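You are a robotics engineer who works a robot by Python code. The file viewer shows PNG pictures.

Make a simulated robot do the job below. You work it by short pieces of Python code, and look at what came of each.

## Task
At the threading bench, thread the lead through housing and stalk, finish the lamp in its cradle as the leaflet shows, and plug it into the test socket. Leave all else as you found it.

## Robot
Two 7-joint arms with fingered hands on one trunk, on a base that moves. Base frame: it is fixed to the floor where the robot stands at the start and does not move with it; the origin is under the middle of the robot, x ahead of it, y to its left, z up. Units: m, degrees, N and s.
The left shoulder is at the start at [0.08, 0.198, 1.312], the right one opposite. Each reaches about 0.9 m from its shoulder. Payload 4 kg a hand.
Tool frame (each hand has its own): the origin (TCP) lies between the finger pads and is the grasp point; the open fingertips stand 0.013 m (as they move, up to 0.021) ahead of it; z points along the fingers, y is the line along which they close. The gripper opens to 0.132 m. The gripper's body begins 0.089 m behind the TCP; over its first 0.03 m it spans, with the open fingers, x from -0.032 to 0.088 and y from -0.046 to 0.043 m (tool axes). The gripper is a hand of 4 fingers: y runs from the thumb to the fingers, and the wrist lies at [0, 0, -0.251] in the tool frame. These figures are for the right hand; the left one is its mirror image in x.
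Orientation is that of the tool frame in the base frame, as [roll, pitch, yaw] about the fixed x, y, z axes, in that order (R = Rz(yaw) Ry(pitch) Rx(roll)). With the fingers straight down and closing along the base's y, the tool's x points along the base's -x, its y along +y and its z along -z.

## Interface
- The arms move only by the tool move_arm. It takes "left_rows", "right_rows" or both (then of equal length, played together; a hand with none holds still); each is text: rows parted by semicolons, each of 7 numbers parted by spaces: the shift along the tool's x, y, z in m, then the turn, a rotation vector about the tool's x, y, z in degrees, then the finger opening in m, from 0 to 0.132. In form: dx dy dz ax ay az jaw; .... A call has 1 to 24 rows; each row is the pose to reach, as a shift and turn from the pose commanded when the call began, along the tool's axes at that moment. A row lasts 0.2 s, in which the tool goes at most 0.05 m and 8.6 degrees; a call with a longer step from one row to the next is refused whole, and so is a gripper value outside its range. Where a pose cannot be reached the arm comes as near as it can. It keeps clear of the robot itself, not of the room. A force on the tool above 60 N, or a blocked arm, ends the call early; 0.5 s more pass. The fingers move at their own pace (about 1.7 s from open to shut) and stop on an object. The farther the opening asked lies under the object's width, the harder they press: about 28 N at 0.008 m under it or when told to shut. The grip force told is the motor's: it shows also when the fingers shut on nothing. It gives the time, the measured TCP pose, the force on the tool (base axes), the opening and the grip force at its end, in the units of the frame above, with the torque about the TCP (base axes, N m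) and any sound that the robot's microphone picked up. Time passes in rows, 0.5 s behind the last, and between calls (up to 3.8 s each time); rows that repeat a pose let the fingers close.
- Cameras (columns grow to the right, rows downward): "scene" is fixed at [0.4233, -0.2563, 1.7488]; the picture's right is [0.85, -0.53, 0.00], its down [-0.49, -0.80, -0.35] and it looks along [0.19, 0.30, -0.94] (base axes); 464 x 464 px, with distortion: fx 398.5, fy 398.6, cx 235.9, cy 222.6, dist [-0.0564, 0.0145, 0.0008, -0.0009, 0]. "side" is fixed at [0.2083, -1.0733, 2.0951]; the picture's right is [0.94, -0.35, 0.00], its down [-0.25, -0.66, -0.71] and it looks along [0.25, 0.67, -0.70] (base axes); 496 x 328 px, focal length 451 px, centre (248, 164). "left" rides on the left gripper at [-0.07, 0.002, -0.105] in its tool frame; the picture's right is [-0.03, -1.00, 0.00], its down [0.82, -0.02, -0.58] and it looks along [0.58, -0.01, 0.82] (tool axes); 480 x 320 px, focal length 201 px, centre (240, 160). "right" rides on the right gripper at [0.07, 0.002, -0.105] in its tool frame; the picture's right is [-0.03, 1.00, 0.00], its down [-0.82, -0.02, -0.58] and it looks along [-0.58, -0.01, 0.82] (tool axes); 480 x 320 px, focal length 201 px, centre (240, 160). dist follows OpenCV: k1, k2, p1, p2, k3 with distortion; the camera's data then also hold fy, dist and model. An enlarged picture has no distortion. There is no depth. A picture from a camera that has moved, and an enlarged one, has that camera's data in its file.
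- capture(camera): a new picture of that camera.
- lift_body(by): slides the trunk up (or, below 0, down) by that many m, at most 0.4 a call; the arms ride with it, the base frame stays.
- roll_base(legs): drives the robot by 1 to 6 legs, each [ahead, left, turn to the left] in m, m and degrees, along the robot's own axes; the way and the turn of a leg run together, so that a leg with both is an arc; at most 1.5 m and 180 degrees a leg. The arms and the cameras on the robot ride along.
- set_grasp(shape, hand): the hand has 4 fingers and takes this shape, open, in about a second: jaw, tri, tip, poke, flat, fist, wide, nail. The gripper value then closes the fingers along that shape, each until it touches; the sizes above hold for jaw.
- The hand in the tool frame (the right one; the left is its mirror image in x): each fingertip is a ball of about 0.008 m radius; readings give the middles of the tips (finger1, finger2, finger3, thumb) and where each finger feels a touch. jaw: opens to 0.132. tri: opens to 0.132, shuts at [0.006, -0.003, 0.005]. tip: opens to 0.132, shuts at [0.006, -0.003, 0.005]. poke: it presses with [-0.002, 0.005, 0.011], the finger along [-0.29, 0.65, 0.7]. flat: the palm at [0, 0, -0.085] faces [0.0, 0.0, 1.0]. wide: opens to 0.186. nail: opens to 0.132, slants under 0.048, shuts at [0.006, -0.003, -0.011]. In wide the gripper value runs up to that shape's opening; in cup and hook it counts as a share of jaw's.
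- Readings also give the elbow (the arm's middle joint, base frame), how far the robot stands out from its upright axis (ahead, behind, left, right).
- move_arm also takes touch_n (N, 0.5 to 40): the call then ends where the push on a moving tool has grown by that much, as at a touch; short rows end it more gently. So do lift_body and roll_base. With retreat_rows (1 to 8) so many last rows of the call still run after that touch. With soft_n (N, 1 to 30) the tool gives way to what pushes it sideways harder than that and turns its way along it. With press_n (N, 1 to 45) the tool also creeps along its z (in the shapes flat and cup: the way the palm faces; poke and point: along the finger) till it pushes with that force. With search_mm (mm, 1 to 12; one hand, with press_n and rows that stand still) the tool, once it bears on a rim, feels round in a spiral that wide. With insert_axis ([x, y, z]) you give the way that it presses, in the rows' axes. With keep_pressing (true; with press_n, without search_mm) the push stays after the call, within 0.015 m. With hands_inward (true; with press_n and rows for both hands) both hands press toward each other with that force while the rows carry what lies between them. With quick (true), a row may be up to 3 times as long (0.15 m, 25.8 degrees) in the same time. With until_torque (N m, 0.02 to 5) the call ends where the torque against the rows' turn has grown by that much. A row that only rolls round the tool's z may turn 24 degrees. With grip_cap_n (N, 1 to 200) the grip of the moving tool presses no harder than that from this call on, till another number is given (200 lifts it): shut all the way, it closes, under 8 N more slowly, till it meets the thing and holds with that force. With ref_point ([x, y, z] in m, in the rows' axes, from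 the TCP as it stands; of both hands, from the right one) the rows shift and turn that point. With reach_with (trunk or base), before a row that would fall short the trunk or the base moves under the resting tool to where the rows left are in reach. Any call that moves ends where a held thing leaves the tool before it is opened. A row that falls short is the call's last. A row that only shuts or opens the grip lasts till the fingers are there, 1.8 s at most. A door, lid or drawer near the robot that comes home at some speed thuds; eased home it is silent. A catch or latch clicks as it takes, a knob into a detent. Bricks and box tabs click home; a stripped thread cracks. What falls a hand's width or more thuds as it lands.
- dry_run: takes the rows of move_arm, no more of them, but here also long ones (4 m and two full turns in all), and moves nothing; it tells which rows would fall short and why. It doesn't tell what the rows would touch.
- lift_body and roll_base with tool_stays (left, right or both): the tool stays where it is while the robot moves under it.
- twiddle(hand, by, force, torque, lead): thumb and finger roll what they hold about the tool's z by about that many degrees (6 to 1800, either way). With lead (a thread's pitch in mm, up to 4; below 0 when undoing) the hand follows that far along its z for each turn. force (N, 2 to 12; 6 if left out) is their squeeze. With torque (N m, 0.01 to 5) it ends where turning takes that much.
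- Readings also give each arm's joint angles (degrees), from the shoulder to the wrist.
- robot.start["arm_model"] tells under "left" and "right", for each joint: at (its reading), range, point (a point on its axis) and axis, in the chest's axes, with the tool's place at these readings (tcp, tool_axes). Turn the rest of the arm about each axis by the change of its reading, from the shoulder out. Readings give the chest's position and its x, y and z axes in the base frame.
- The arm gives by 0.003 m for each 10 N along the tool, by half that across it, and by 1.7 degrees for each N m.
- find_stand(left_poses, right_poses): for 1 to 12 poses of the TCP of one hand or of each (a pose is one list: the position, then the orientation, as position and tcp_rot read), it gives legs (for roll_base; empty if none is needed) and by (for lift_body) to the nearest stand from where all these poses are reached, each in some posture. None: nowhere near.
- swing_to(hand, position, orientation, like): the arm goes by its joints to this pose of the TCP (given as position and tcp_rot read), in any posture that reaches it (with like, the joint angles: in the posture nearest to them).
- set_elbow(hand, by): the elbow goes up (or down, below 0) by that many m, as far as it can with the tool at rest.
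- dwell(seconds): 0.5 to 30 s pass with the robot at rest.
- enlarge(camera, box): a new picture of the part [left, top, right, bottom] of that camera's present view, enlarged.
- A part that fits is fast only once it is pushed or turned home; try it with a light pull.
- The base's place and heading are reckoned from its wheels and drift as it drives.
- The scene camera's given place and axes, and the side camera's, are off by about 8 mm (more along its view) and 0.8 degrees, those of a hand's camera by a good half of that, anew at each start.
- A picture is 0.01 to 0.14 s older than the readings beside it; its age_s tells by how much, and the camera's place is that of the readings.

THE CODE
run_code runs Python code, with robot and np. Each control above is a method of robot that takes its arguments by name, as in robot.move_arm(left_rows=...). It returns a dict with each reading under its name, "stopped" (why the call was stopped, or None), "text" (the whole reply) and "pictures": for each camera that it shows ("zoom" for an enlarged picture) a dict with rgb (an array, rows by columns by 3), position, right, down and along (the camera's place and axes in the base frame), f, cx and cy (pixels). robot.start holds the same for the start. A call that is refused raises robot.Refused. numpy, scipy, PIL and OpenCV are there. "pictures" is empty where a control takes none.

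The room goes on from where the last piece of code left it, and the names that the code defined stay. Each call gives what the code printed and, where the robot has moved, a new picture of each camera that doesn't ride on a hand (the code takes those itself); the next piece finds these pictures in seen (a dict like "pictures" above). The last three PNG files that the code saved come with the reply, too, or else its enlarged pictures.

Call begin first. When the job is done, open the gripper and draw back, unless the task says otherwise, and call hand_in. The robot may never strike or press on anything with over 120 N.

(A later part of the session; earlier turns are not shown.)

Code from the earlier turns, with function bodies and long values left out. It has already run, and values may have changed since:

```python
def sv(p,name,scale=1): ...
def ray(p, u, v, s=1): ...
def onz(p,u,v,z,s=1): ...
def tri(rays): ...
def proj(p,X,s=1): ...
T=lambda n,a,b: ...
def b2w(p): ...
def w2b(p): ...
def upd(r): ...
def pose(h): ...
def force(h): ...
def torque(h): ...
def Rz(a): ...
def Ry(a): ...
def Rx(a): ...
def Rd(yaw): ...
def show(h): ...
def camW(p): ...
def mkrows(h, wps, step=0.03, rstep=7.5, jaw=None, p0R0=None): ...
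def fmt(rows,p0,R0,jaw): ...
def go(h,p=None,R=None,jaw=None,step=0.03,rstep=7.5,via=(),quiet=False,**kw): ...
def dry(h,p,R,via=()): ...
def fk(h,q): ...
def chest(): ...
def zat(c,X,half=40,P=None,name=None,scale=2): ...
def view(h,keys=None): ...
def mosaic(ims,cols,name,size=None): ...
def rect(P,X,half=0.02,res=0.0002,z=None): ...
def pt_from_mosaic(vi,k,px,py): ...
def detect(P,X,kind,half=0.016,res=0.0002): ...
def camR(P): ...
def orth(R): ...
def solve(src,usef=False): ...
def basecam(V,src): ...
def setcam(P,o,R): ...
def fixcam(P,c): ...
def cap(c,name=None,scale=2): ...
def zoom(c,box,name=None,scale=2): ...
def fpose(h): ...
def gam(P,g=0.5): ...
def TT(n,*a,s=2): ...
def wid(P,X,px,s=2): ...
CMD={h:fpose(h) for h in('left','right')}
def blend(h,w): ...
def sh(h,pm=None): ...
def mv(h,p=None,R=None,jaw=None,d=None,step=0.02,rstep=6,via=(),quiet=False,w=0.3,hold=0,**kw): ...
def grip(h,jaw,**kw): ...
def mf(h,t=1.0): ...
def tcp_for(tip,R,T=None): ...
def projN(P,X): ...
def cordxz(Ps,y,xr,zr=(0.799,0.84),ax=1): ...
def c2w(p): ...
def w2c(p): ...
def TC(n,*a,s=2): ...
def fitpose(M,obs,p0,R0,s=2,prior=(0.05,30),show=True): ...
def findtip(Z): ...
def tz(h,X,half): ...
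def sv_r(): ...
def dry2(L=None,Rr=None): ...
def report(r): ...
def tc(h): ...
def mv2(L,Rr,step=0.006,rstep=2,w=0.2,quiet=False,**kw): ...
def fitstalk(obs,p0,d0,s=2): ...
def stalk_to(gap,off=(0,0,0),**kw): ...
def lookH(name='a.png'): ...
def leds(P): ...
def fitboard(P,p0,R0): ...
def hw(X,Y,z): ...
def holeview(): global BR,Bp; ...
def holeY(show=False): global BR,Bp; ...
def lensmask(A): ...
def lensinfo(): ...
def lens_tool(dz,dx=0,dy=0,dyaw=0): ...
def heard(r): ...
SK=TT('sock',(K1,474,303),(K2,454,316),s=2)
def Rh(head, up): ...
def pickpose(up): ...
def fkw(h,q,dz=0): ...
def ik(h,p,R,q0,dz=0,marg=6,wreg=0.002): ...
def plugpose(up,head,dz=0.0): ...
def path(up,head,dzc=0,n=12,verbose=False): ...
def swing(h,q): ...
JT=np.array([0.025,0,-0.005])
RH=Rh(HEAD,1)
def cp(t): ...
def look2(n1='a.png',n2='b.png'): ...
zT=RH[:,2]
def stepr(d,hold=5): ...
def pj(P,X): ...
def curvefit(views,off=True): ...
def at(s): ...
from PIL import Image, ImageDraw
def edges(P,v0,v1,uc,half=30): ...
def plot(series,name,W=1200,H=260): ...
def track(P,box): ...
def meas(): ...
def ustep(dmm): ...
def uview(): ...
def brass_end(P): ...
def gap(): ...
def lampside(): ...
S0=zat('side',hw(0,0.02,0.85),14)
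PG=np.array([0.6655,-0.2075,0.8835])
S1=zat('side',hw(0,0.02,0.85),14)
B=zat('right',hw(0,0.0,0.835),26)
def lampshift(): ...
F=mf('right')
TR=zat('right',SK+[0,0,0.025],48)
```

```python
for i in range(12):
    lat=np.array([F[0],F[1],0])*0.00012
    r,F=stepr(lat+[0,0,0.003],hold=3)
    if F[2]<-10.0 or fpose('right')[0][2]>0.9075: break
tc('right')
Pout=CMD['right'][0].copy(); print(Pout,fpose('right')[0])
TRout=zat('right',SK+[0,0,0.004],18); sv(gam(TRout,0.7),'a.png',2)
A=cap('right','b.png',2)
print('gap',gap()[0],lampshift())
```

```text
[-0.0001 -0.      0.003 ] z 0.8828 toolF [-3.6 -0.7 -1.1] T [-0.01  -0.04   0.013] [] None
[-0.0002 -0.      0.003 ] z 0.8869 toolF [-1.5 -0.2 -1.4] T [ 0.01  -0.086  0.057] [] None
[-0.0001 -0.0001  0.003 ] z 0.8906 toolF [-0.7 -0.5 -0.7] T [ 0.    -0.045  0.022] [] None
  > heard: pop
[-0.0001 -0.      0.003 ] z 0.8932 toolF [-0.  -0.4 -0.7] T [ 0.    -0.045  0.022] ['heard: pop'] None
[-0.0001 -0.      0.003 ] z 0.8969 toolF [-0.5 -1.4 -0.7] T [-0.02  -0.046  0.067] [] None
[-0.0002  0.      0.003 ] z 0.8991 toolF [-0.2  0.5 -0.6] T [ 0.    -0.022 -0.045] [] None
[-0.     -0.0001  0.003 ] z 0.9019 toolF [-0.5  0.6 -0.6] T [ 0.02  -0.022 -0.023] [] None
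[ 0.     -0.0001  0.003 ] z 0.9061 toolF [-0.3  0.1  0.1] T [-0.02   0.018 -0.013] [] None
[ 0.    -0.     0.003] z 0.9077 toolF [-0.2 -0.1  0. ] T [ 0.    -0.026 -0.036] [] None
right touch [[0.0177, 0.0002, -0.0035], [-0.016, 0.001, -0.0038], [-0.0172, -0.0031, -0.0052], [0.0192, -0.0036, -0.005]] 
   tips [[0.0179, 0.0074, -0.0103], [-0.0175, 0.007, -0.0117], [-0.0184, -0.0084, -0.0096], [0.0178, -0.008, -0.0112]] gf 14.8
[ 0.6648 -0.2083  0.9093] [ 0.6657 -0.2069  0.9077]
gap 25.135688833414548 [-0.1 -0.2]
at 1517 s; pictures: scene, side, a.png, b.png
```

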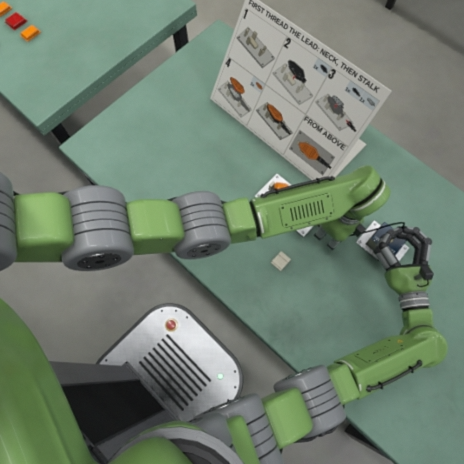

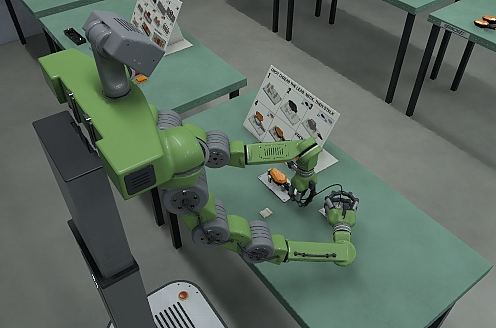

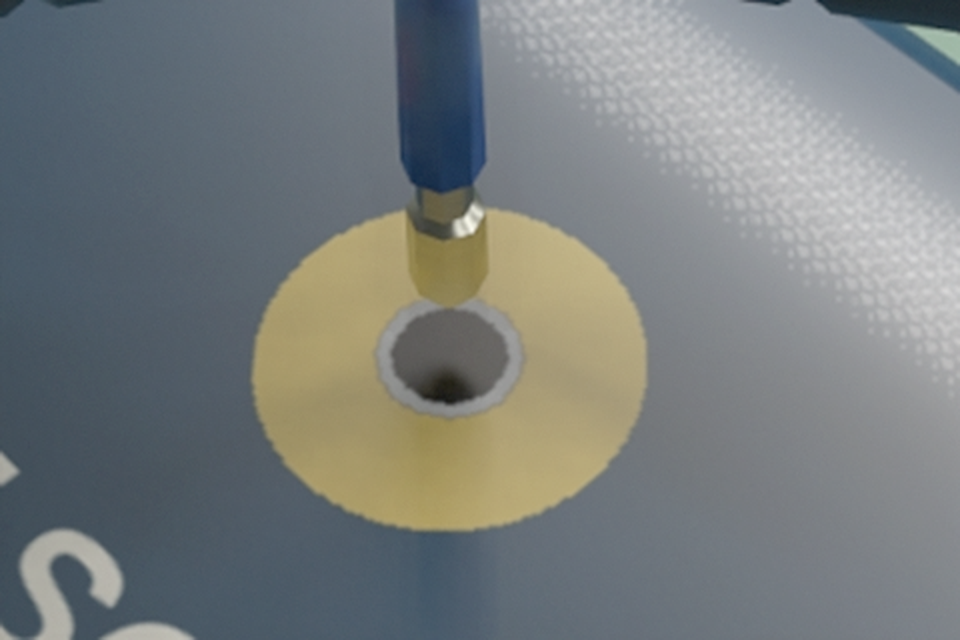

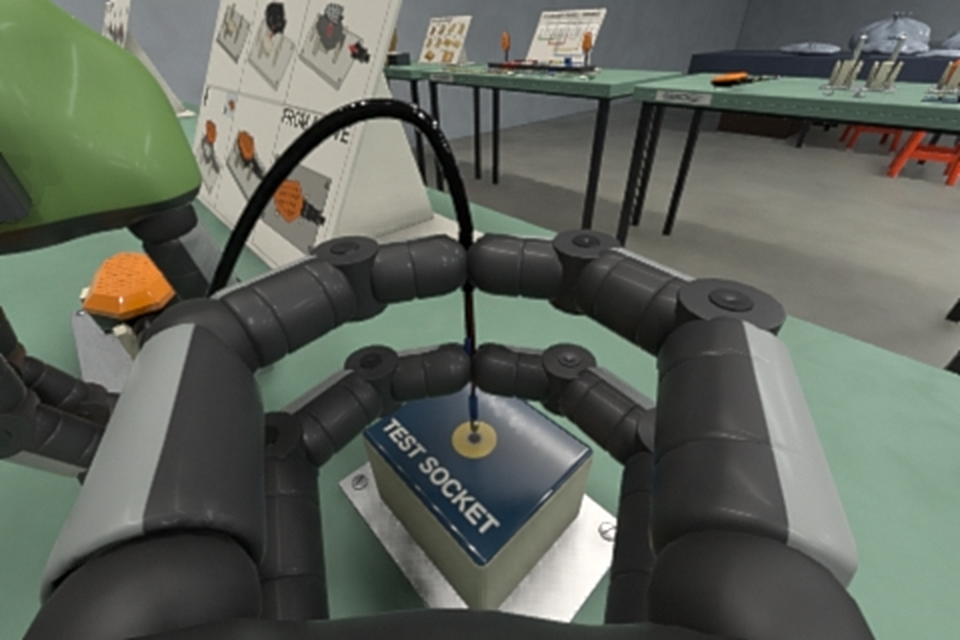

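```python
r=mv('right',d=[0,0,0.004],step=0.002)
r=mv('right',cp(1.0)[0]+[0,-0.012,0.003],RH,step=0.006)
for t in (0.75,0.5):
    r=mv('right',cp(t)[0]+[0,-0.006,0.002],cp(t)[1],step=0.008,rstep=4)
print('gap',gap()[0],lampshift())
for t in (0.25,0.0):
    r=mv('right',cp(t)[0]+[0,-0.003,0.0],cp(t)[1],step=0.008,rstep=4)
print('gap',gap()[0],lampshift()); tc('right'); tc('left')
S=zat('side',[0.57,-0.2,0.84],50,name='a.png',scale=2)
A=cap('right','b.png',2)
```

```text
right p [ 0.6671 -0.2085  0.9126] z [ 0.67   0.742 -0.001] x [-0.001  0.003  1.   ] gap 0.0003 gf 15.1 F [-0.3  0.2  0. ] q [25, 17, 18, 37, 120, -88, 8]
right p [ 0.6151 -0.2264  0.9138] z [ 0.671  0.742 -0.002] x [-0.001  0.003  1.   ] gap 0.0003 gf 14.9 F [ 0.2  1.  -0.7] q [30, 5, 25, 46, 120, -94, 15]
right p [ 0.5964 -0.25    0.8899] z [ 0.551  0.747 -0.372] x [0.14  0.357 0.924] gap 0.0003 gf 15.2 F [-0.5 -0.1 -0.1] q [32, 4, 32, 51, 100, -103, 26]
right p [ 0.5805 -0.28    0.8707] z [ 0.372  0.606 -0.703] x [0.212 0.682 0.7  ] gap 0.0003 gf 14.9 F [-0.5 -0.8 -0.6] q [30, 6, 38, 52, 83, -114, 33]
gap 25.029983107344194 [-0.1 -0.2]
right p [ 0.5659 -0.3058  0.8514] z [ 0.182  0.342 -0.922] x [0.21  0.902 0.376] gap 0.0003 gf 14.6 F [-1.3 -0.2 -0.5] q [23, 8, 40, 53, 65, -122, 37]
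right p [ 0.5537 -0.3288  0.8375] z [-0.003 -0.002 -1.   ] x [ 0.127  0.992 -0.002] gap 0.0003 gf 14.5 F [ 0.1  0.3 -0.3] q [15, 11, 38, 52, 44, -127, 36]
gap 25.011934976969904 [-0.2 -0.3]
right touch [[0.0184, 0.0007, -0.0043], [-0.0157, 0.0017, -0.004], [-0.0157, -0.0029, -0.0057], [0.0186, -0.0025, -0.0054]] 
   tips [[0.0179, 0.0074, -0.0103], [-0.0175, 0.007, -0.0117], [-0.0184, -0.0084, -0.0096], [0.0178, -0.008, -0.0112]] gf 14.5
left touch None 
   tips [[-0.0183, 0.0095, 0.0069], [0.0184, 0.0034, 0.0068], [0.0184, -0.0062, 0.0062], [-0.0186, -0.0071, 0.0064]] gf 11.6
at 1526 s; pictures: scene, side, a.png, b.png
```

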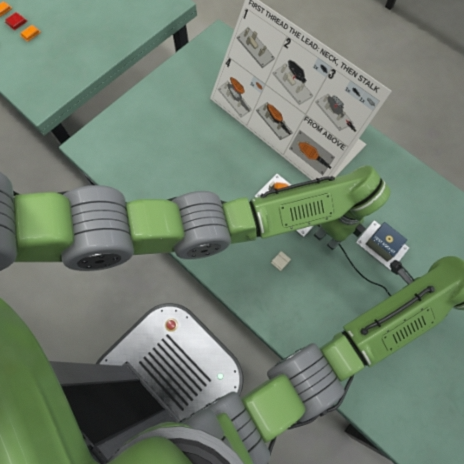

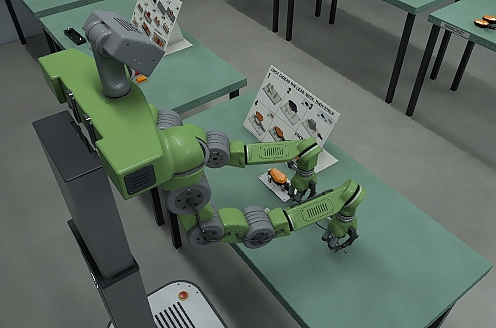

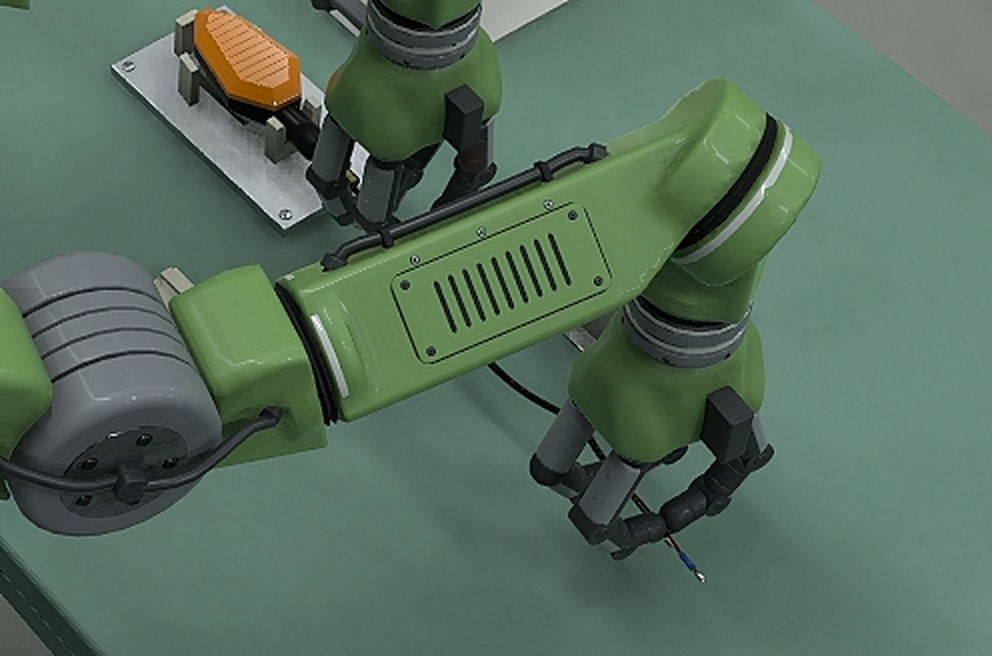

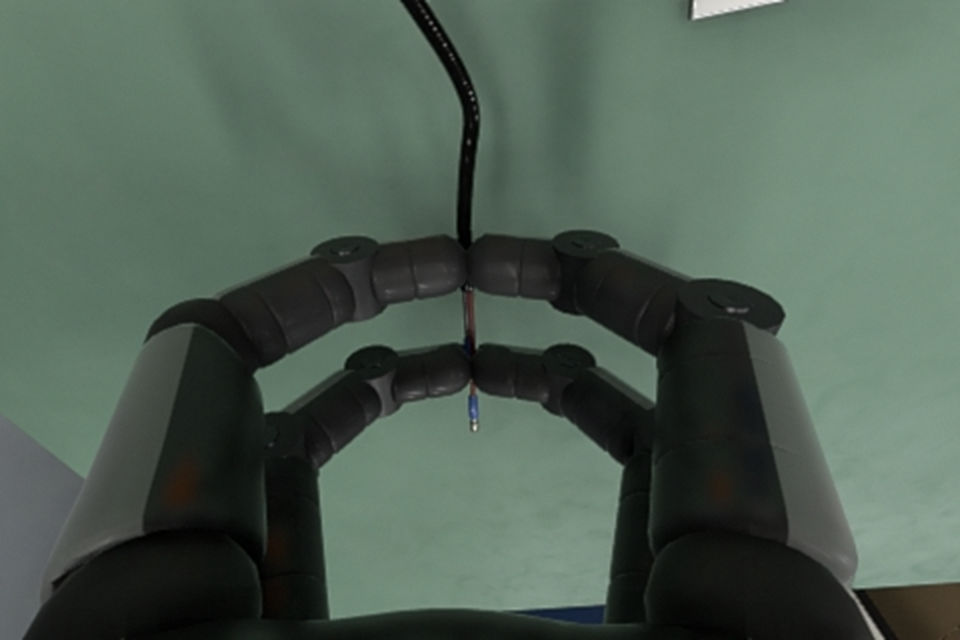

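```python
pL,RLq=fpose('left'); Pp=pL+RLq@np.array([-0.018,0,0.0065]); print(Pp)
dl=np.array([-0.085,-1,0.21]); dl/=np.linalg.norm(dl)
Rt2=Rx(-8)@Rd(85-180); print(Rt2[:,0])
def tpose(L): return Pp+dl*L-Rt2@JT,Rt2
r=mv('right',*tpose(0.218),step=0.006,hold=3)
F0=mf('right')
L=0.218
for i in range(16):
    L+=0.003 if L<0.226 else 0.001
    r=mv('right',*tpose(L),step=0.001,hold=4,quiet=True); F=mf('right'); Fl=mf('left')
    p,R=fpose('right'); print(round(L,4),np.linalg.norm(p+R@JT-Pp).round(4),(F@-dl).round(1),(Fl@dl).round(1))
    if (F@-dl+Fl@dl)/2>0.9: break
g_,P,v_=gap(); print('gap',g_,lampshift())
G3=zoom('right',[190,100,290,240]); sv(gam(G3,0.7),'a.png',3)
A=cap('left','b.png',2)
```

```text
[ 0.5761 -0.088   0.833 ]
[ 0.0872  0.9865 -0.1386]
right p [ 0.5556 -0.3254  0.876 ] z [-0.001 -0.14  -0.99 ] x [ 0.09   0.986 -0.14 ] gap 0.0003 gf 15.6 F [-1.1  0.1  0.1] q [11, 8, 44, 54, 41, -133, 41]
0.221 0.2213 0.0 -0.2
0.224 0.2248 -0.3 0.1
0.227 0.2272 0.2 -0.0
0.228 0.2285 0.3 0.2
0.229 0.2293 0.5 0.1
0.23 0.2306 0.7 0.4
0.231 0.2308 1.0 1.0
gap 24.909250639027157 [-0.1 -0.1]
at 1552 s; pictures: scene, side, a.png, b.png
```

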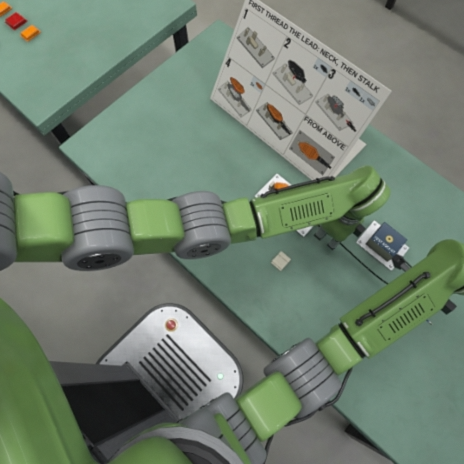

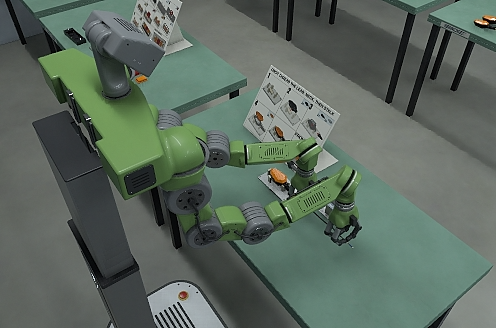

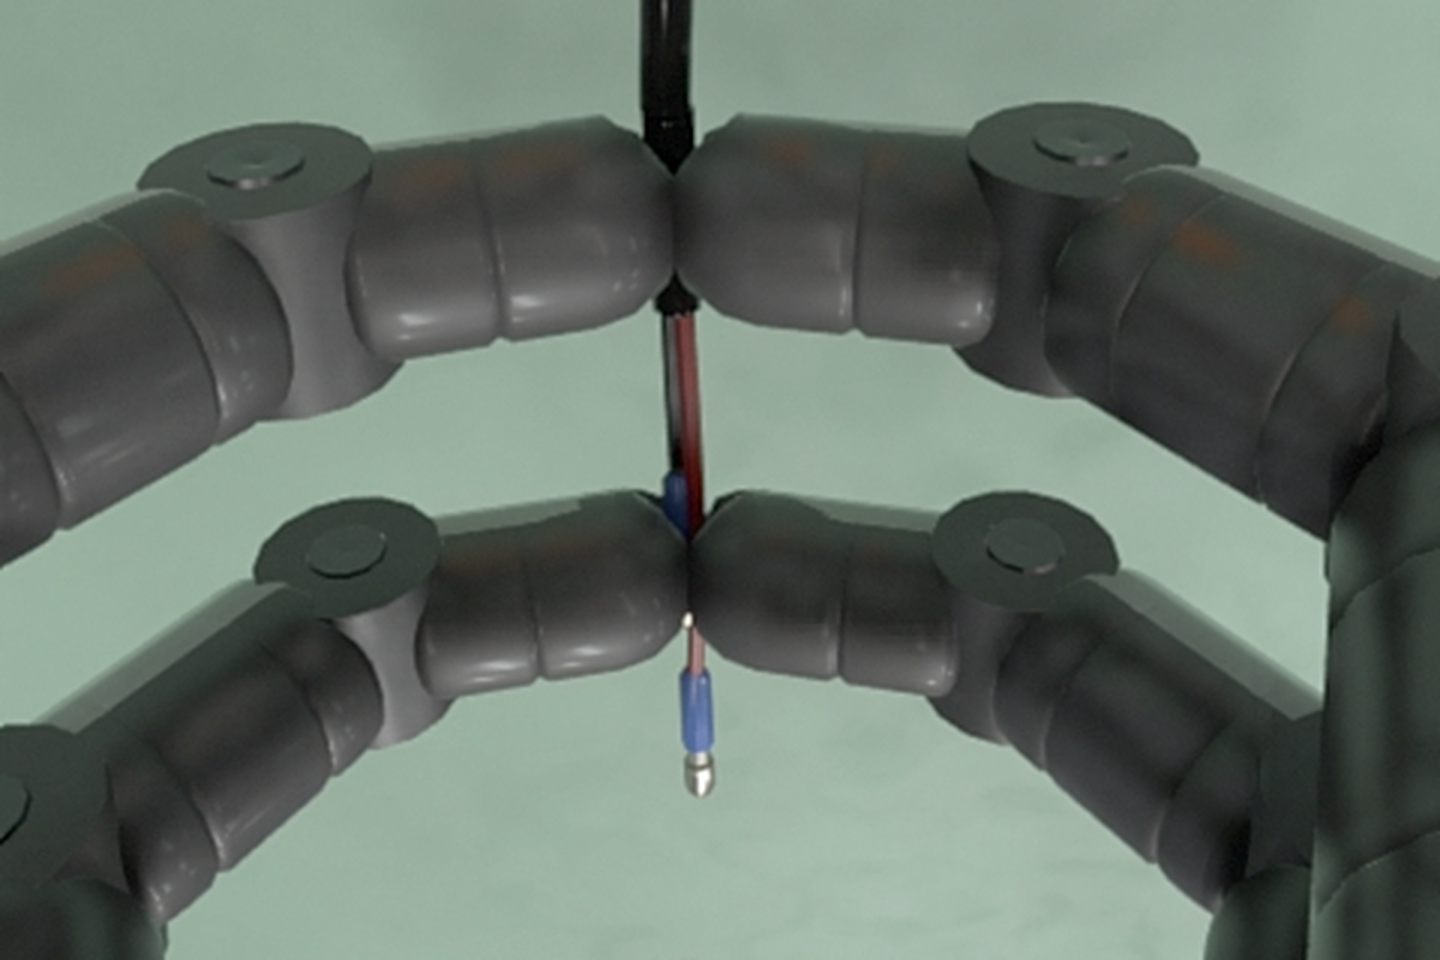

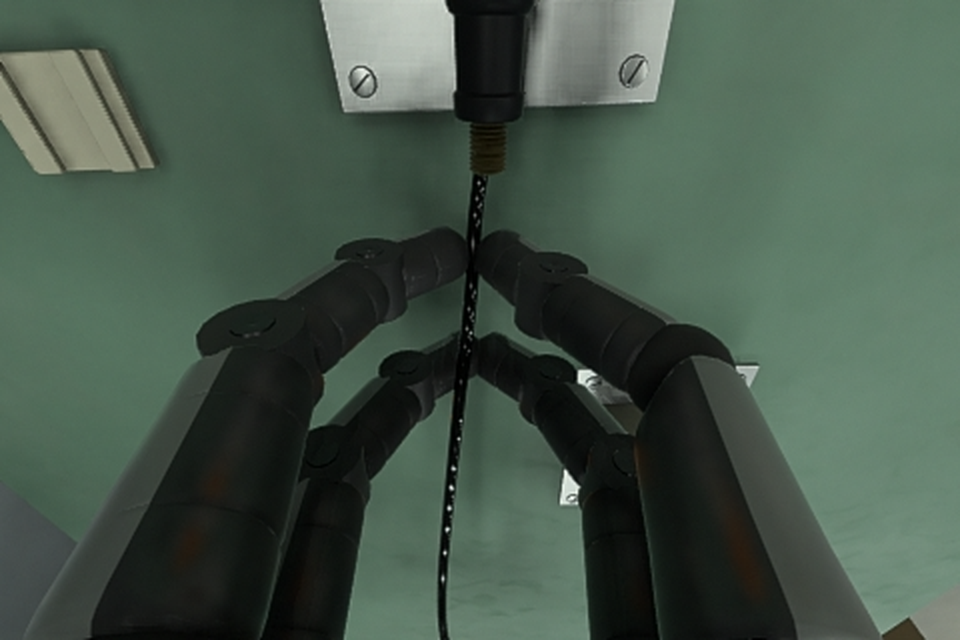

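```python
sv(gam(G3,0.8),'g3.png',3)
print({k:(np.round(v,4) if k!='rgb' else v.shape) for k,v in G3.items() if k in('rgb','position','right','down','along','f','cx','cy')})
A=cap('scene'); B=cap('side')
sv(A,'scene.png',2); sv(B,'side.png',2)
print(fpose('right'),fpose('left'),mf('right'),mf('left'))
```

```text
{'position': array([ 0.5654, -0.2572,  0.972 ]), 'right': array([ 0.994 , -0.1082,  0.0139]), 'down': array([-0.0878, -0.7177,  0.6908]), 'along': array([-0.0648, -0.6879, -0.7229]), 'f': np.float64(458.8), 'cx': np.float64(240.0), 'cy': np.float64(137.1), 'rgb': (320, 480, 3)}
(array([ 0.5555, -0.3383,  0.8795]), array([[ 0.0881,  0.9961,  0.0002],
       [ 0.9862, -0.0872, -0.1406],
       [-0.14  ,  0.0126, -0.9901]])) (array([ 0.5757, -0.1061,  0.8399]), array([[-0.0386, -0.9993, -0.0033],
       [-0.9993,  0.0386,  0.0012],
       [-0.0011,  0.0034, -1.    ]])) [ 0.2967  0.6975 -0.2   ] [ 0.1021 -1.0296  0.27  ]
at 1554 s; pictures: scene, side, g3.png, scene.png, side.png
```

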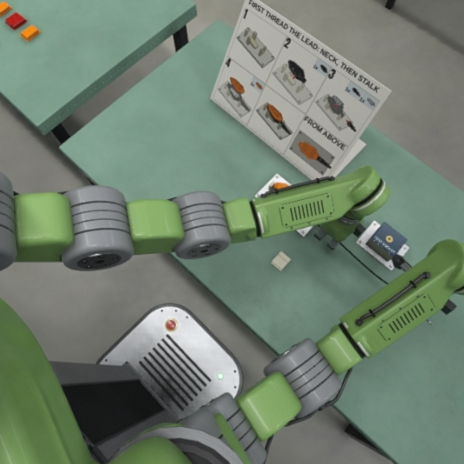

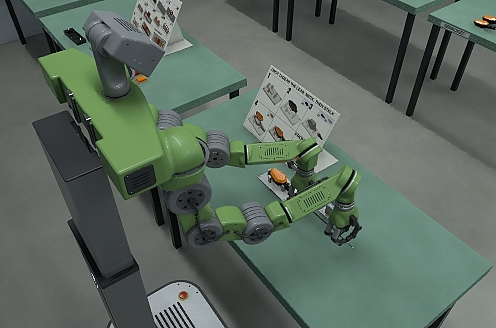

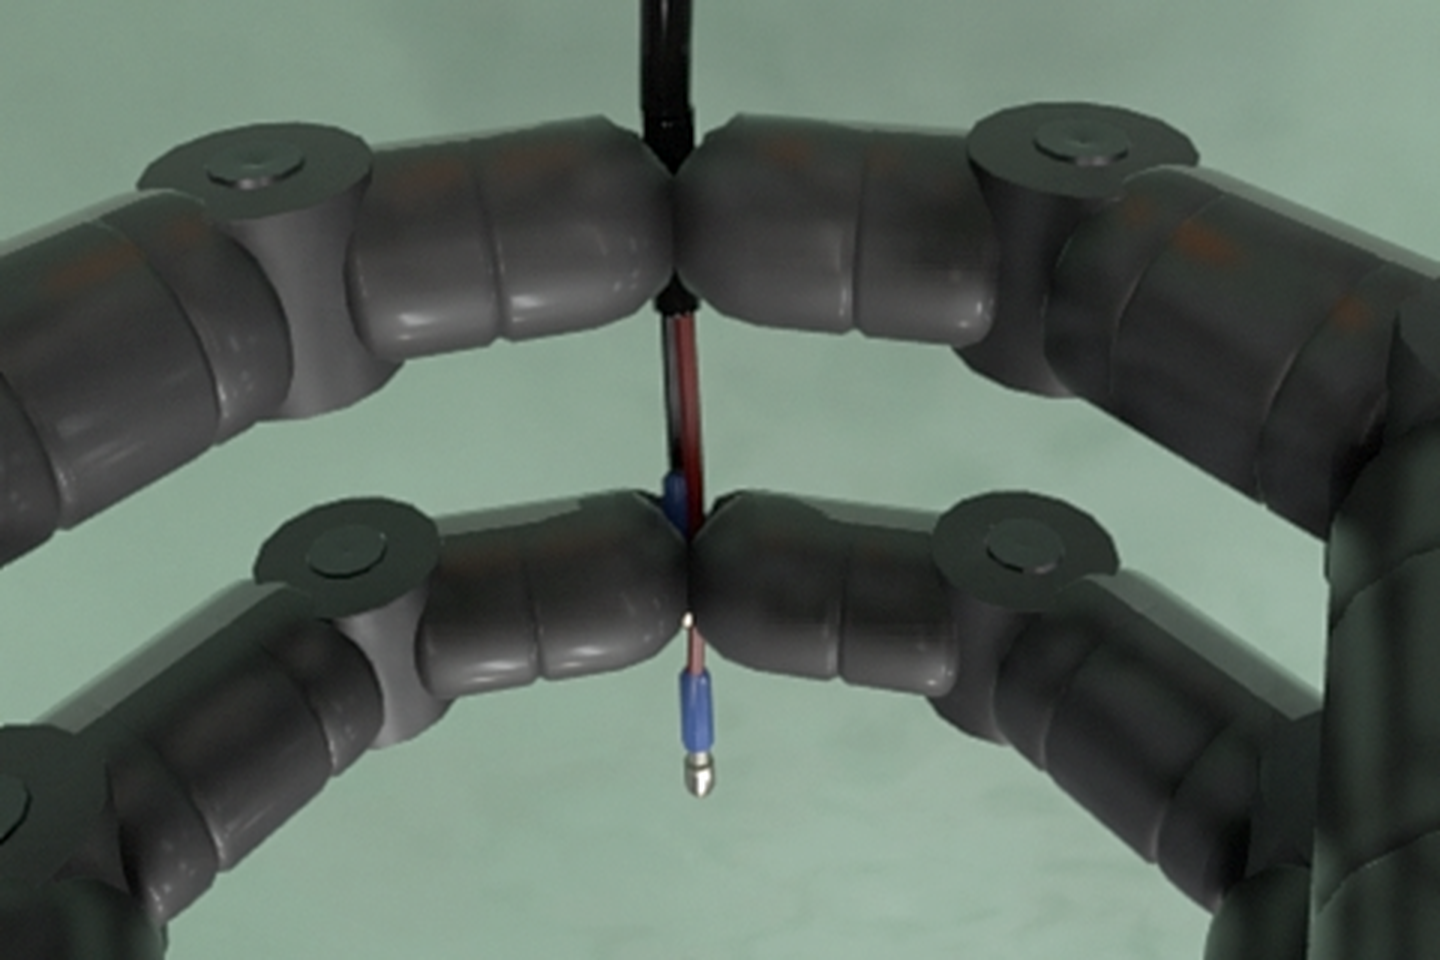

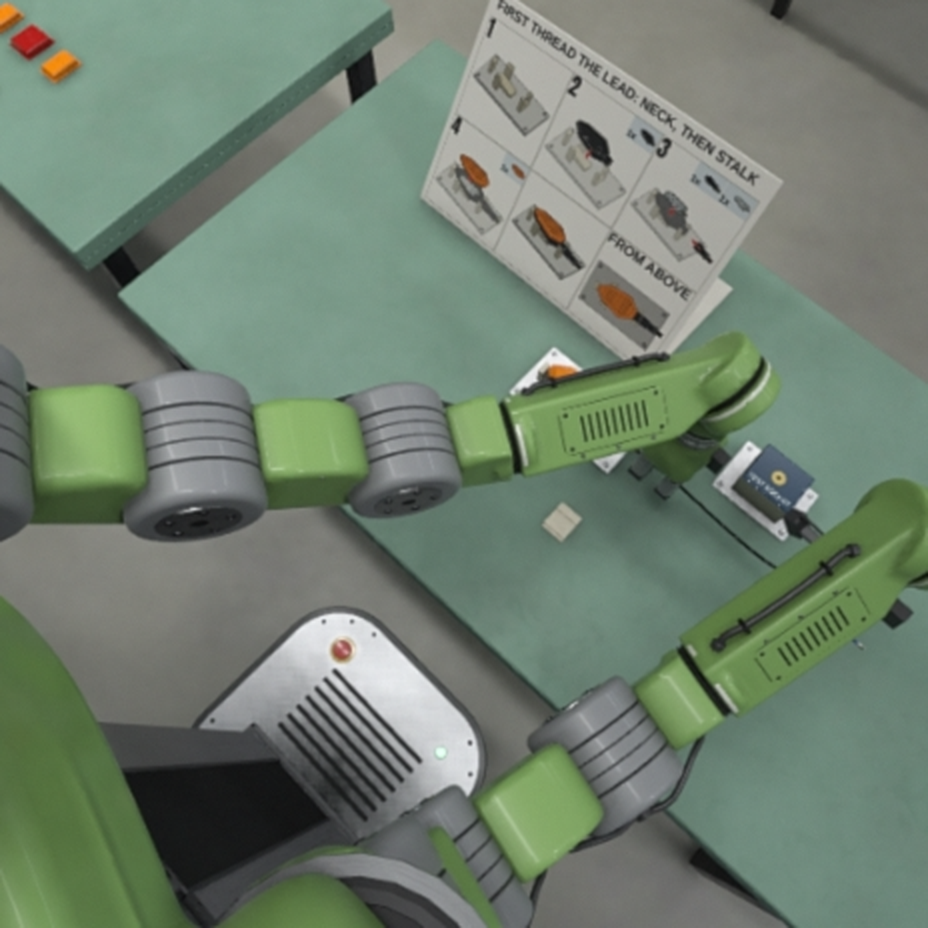

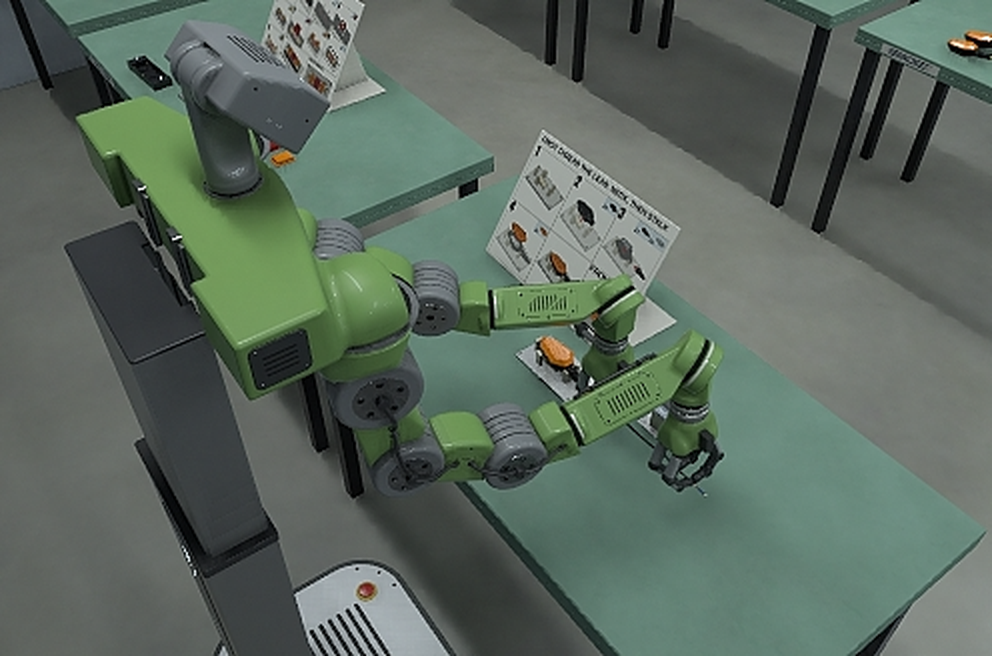

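```python
print(G3.keys())
p,R=G3['tool']
for z in (-0.008,-0.006,-0.005,-0.003):
    out=[]
    for (u,v) in [(667,115),(678,313),(699,795)]:
        o,d=ray(G3,u,v,3); ot=R.T@(o-p); dt=R.T@d
        X=ot+dt*(z-ot[2])/dt[2]; out.append(X)
    print(z,[np.round(x*1000,1) for x in out], 'joint-sleeve',round(np.linalg.norm(out[0]-out[1])*1000,1),'sleeve-tip',round(np.linalg.norm(out[2]-out[1])*1000,1))
g,P,v=gap(); print(g,v)
sv(gam(P,0.6),'u.png',2)
L=cap('left'); sv(gam(L,0.7),'l.png',2)
```

```text
dict_keys(['position', 'right', 'down', 'along', 'f', 'cx', 'cy', 'age_s', 'rgb', 'cam', 'tool'])
-0.008 [array([26.6, -0.9, -8. ]), array([ 9.5, -0.8, -8. ]), array([-50.5,  -0.9,  -8. ])] joint-sleeve 17.1 sleeve-tip 60.0
-0.006 [array([25.7, -1. , -6. ]), array([ 8.3, -0.9, -6. ]), array([-53.,  -1.,  -6.])] joint-sleeve 17.4 sleeve-tip 61.3
-0.005 [array([25.3, -1.1, -5. ]), array([ 7.7, -0.9, -5. ]), array([-54.2,  -1. ,  -5. ])] joint-sleeve 17.6 sleeve-tip 61.9
-0.003 [array([24.4, -1.2, -3. ]), array([ 6.5, -1. , -3. ]), array([-56.7,  -1.1,  -3. ])] joint-sleeve 18.0 sleeve-tip 63.1
24.911270244121745 163.5
at 1554 s; pictures: u.png, l.png
```

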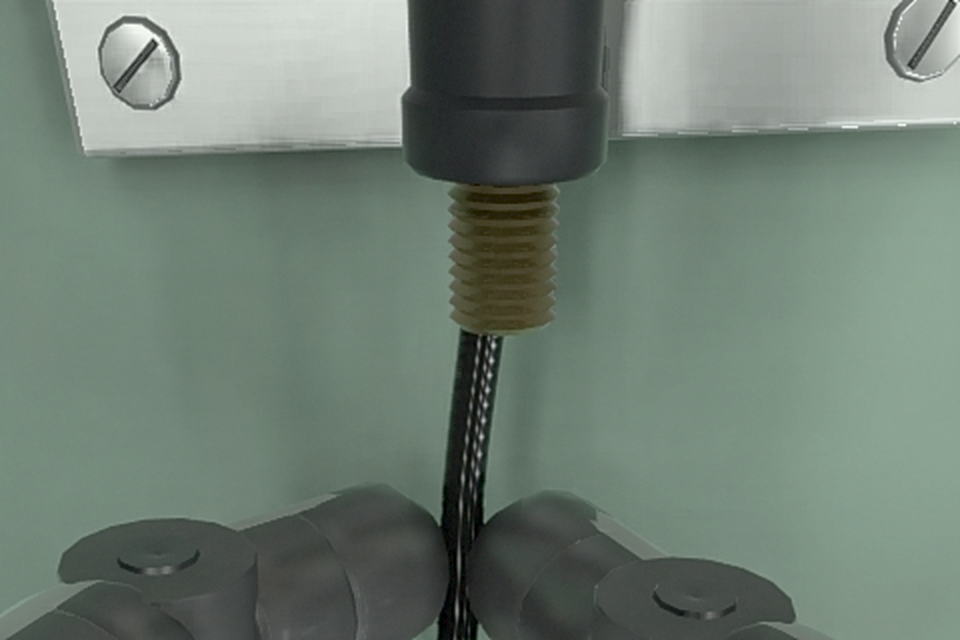

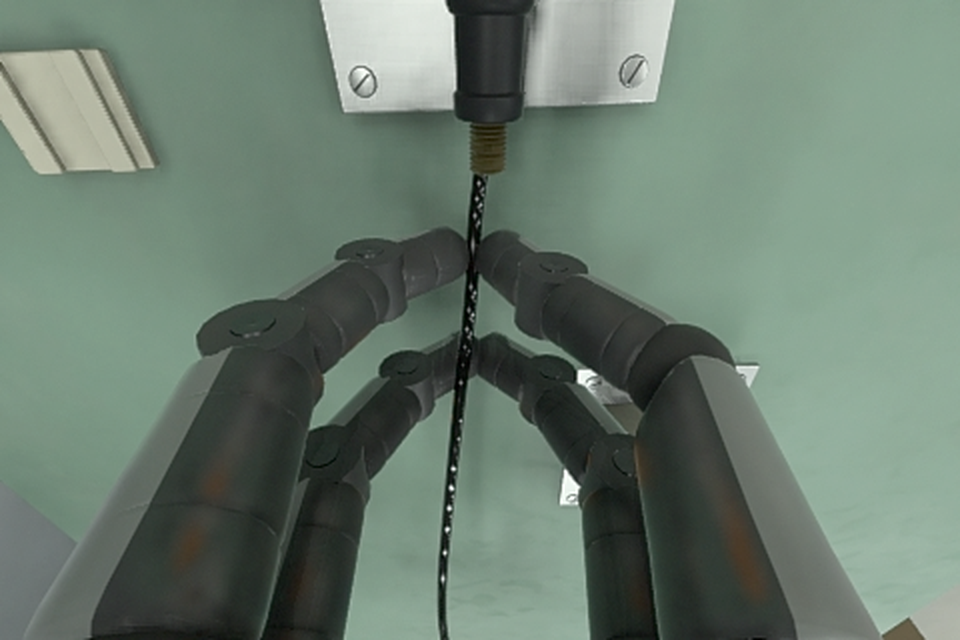

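```python
for z in (0.8305,0.8335,0.8355):
    print(z, onz(P,502,335,z,2).round(4), onz(P,450,318,z,2).round(4), onz(P,556,322,z,2).round(4))
pl,Rl=fpose('left'); pr,Rr=fpose('right')
TE=np.array([0.5785,-0.0659,0.8305])
pin=pl+Rl@np.array([-0.018,0,0.005])
SE=pr+Rr@np.array([0.0072,-0.001,-0.004]); J=pr+Rr@np.array([0.025,-0.001,-0.004])
print(pin,J,SE)
print(np.linalg.norm(pin-TE),np.linalg.norm(J-pin),np.linalg.norm(SE-J), np.linalg.norm(pin-TE)+np.linalg.norm(J-pin)+np.linalg.norm(SE-J))
Z=zat('scene',(pin+J)/2,45); sv(gam(Z,0.7),'z.png',2)
Rc=cap('right'); sv(gam(Rc,0.8),'r.png',2)
```

```text
0.8305 [ 0.5798 -0.065   0.8305] [ 0.5752 -0.0635  0.8305] [ 0.5845 -0.0639  0.8305]
0.8335 [ 0.5798 -0.0642  0.8335] [ 0.5754 -0.0627  0.8335] [ 0.5844 -0.0631  0.8335]
0.8355 [ 0.5798 -0.0636  0.8355] [ 0.5755 -0.0622  0.8355] [ 0.5843 -0.0626  0.8355]
[ 0.5763 -0.0881  0.8349] [ 0.5567 -0.313   0.8799] [ 0.5551 -0.3306  0.8824]
0.022771028020063623 0.23017712209595506 0.01779999999999999 0.27074815011601866
at 1554 s; pictures: z.png, r.png
```

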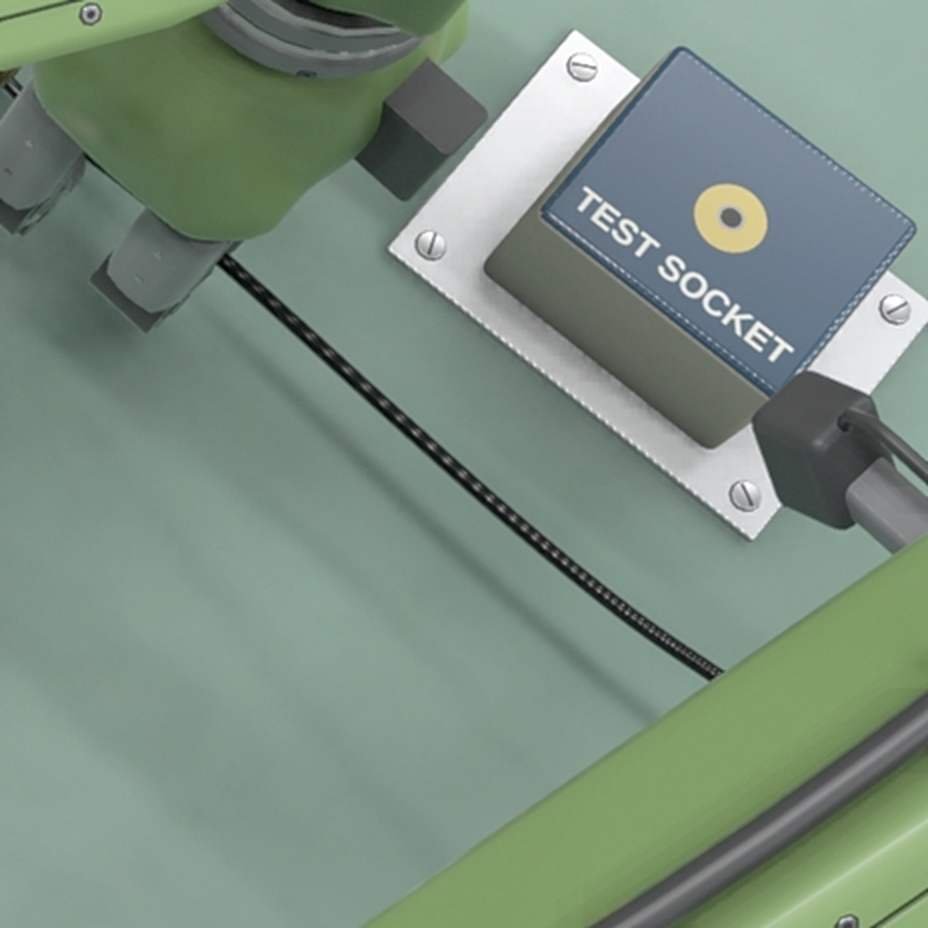

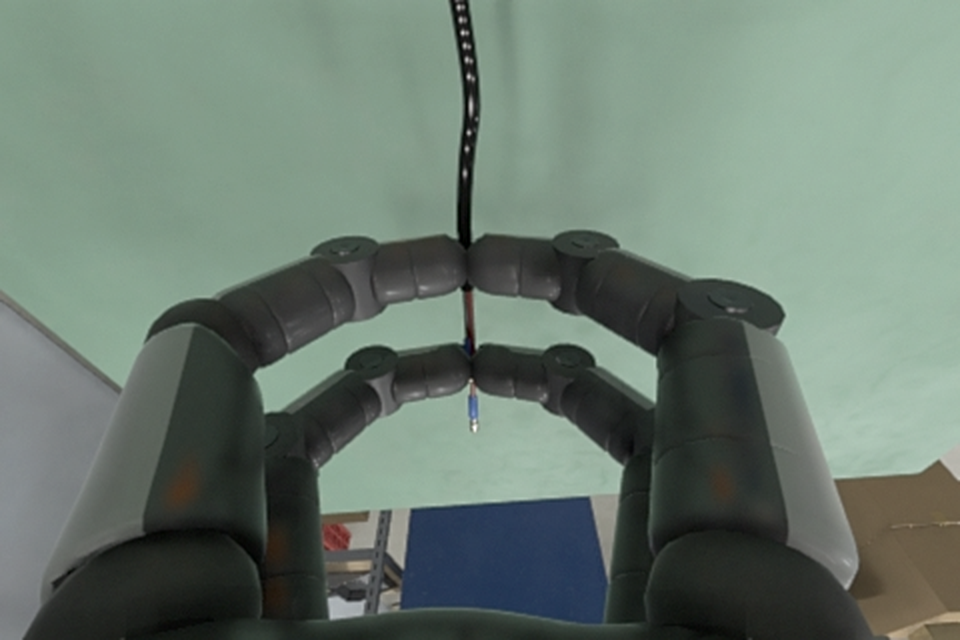

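```python
from PIL import ImageDraw
def ov(P,pts,s=2,g=0.7,col='red'):
    im=Image.fromarray(gam(P,g) if not isinstance(gam(P,g),dict) else gam(P,g)['rgb']); im=im.resize((im.width*s,im.height*s),Image.LANCZOS); d=ImageDraw.Draw(im)
    for X in pts:
        u,v=proj(P,X,s); d.ellipse([u-2,v-2,u+2,v+2],fill=col)
    return im
line=[pin+(J-pin)*t for t in np.linspace(0,1,24)]
ov(Z,line).save('z.png'); ov(L,line).save('l.png'); ov(Rc,line).save('r.png')
```

```text
at 1554 s; pictures: z.png, l.png, r.png
```

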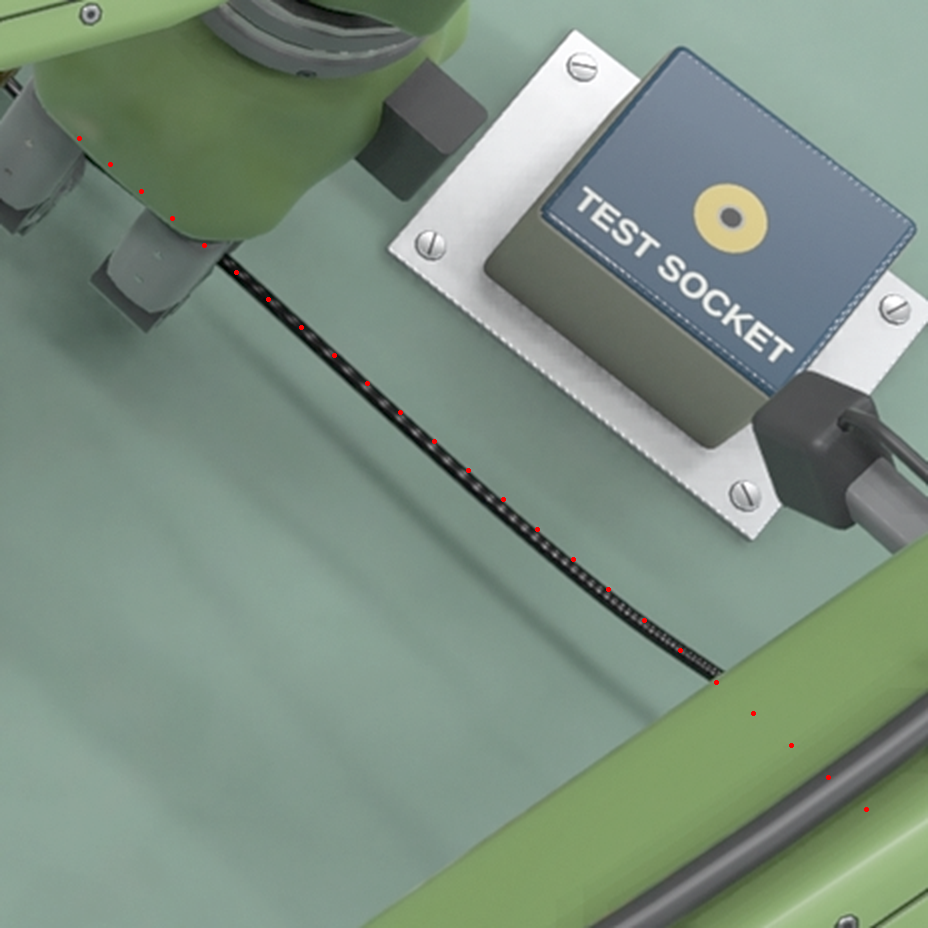

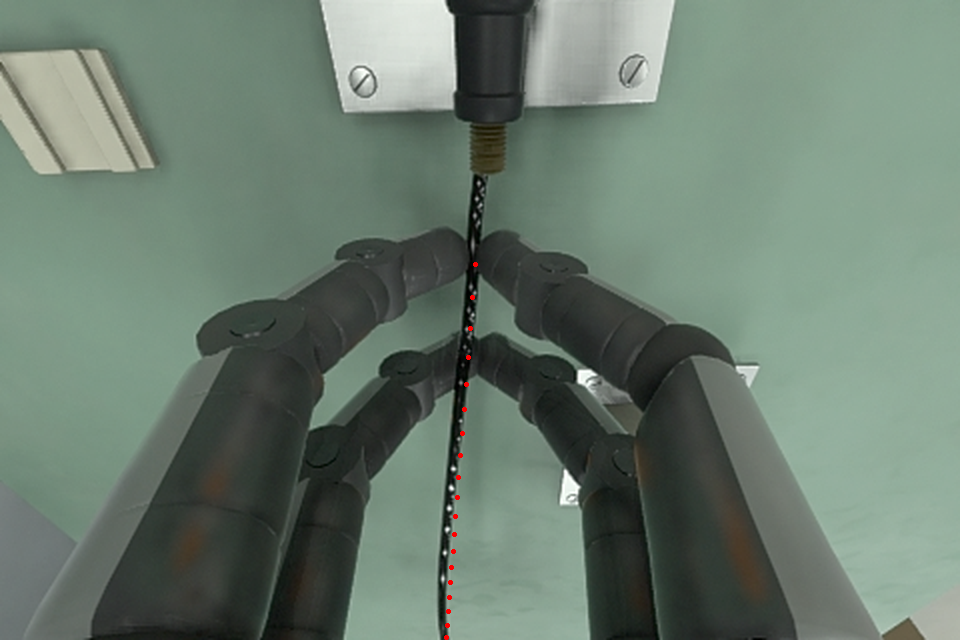

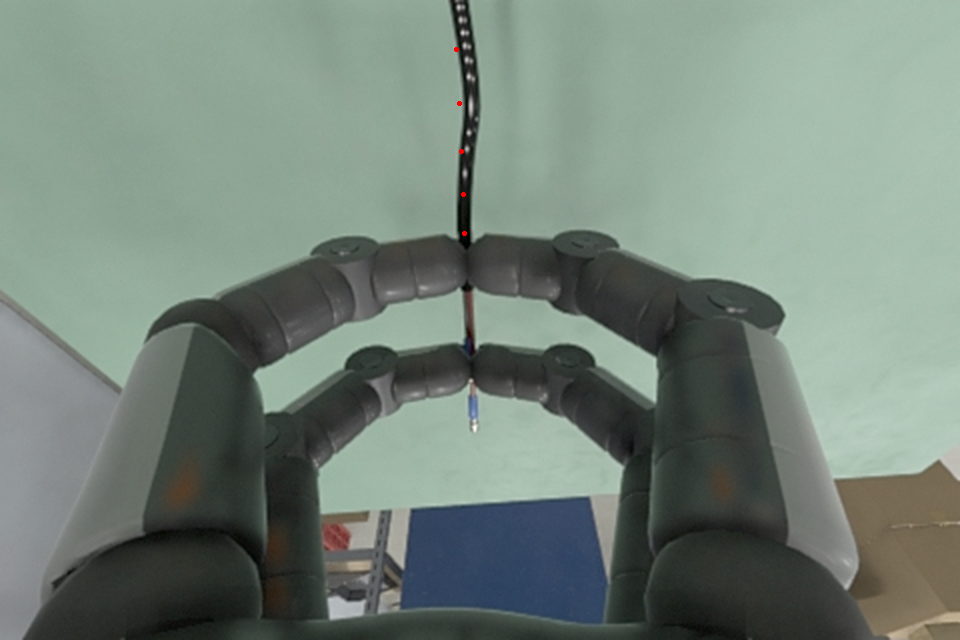

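```python
p,R=tpose(0.220); mv('right',p,R,step=0.002,w=0.0)
print('gap',gap()[0])
u=np.array([-0.06,-1,0]); u/=np.linalg.norm(u)
mv('left',d=u*0.0022,step=0.0006,w=0.0,hold=3)
g,P,v=gap(); print('gap',g,'lamp',lampshift(),mf('left'))
sv(gam(P,0.6),'u.png',2)
```

```text
right p [ 0.5546 -0.3276  0.8767] z [-0.001 -0.141 -0.99 ] x [ 0.088  0.986 -0.141] gap 0.0003 gf 15.2 F [ 0.8 -0.3  0.8] q [11, 8, 44, 54, 41, -133, 40]
gap 24.864579139405336
left p [ 0.5762 -0.1078  0.8396] z [-0.003  0.001 -1.   ] x [-0.039 -0.999 -0.001] gap 0.0 gf 12.2 F [ 0.5  1.  -0.5] q [-31, 48, 0, 44, 142, 113, -7]
gap 26.139527863374852 lamp [-0.  0.] [ 0.2155  0.388  -0.26  ]
at 1558 s; pictures: scene, side, u.png
```

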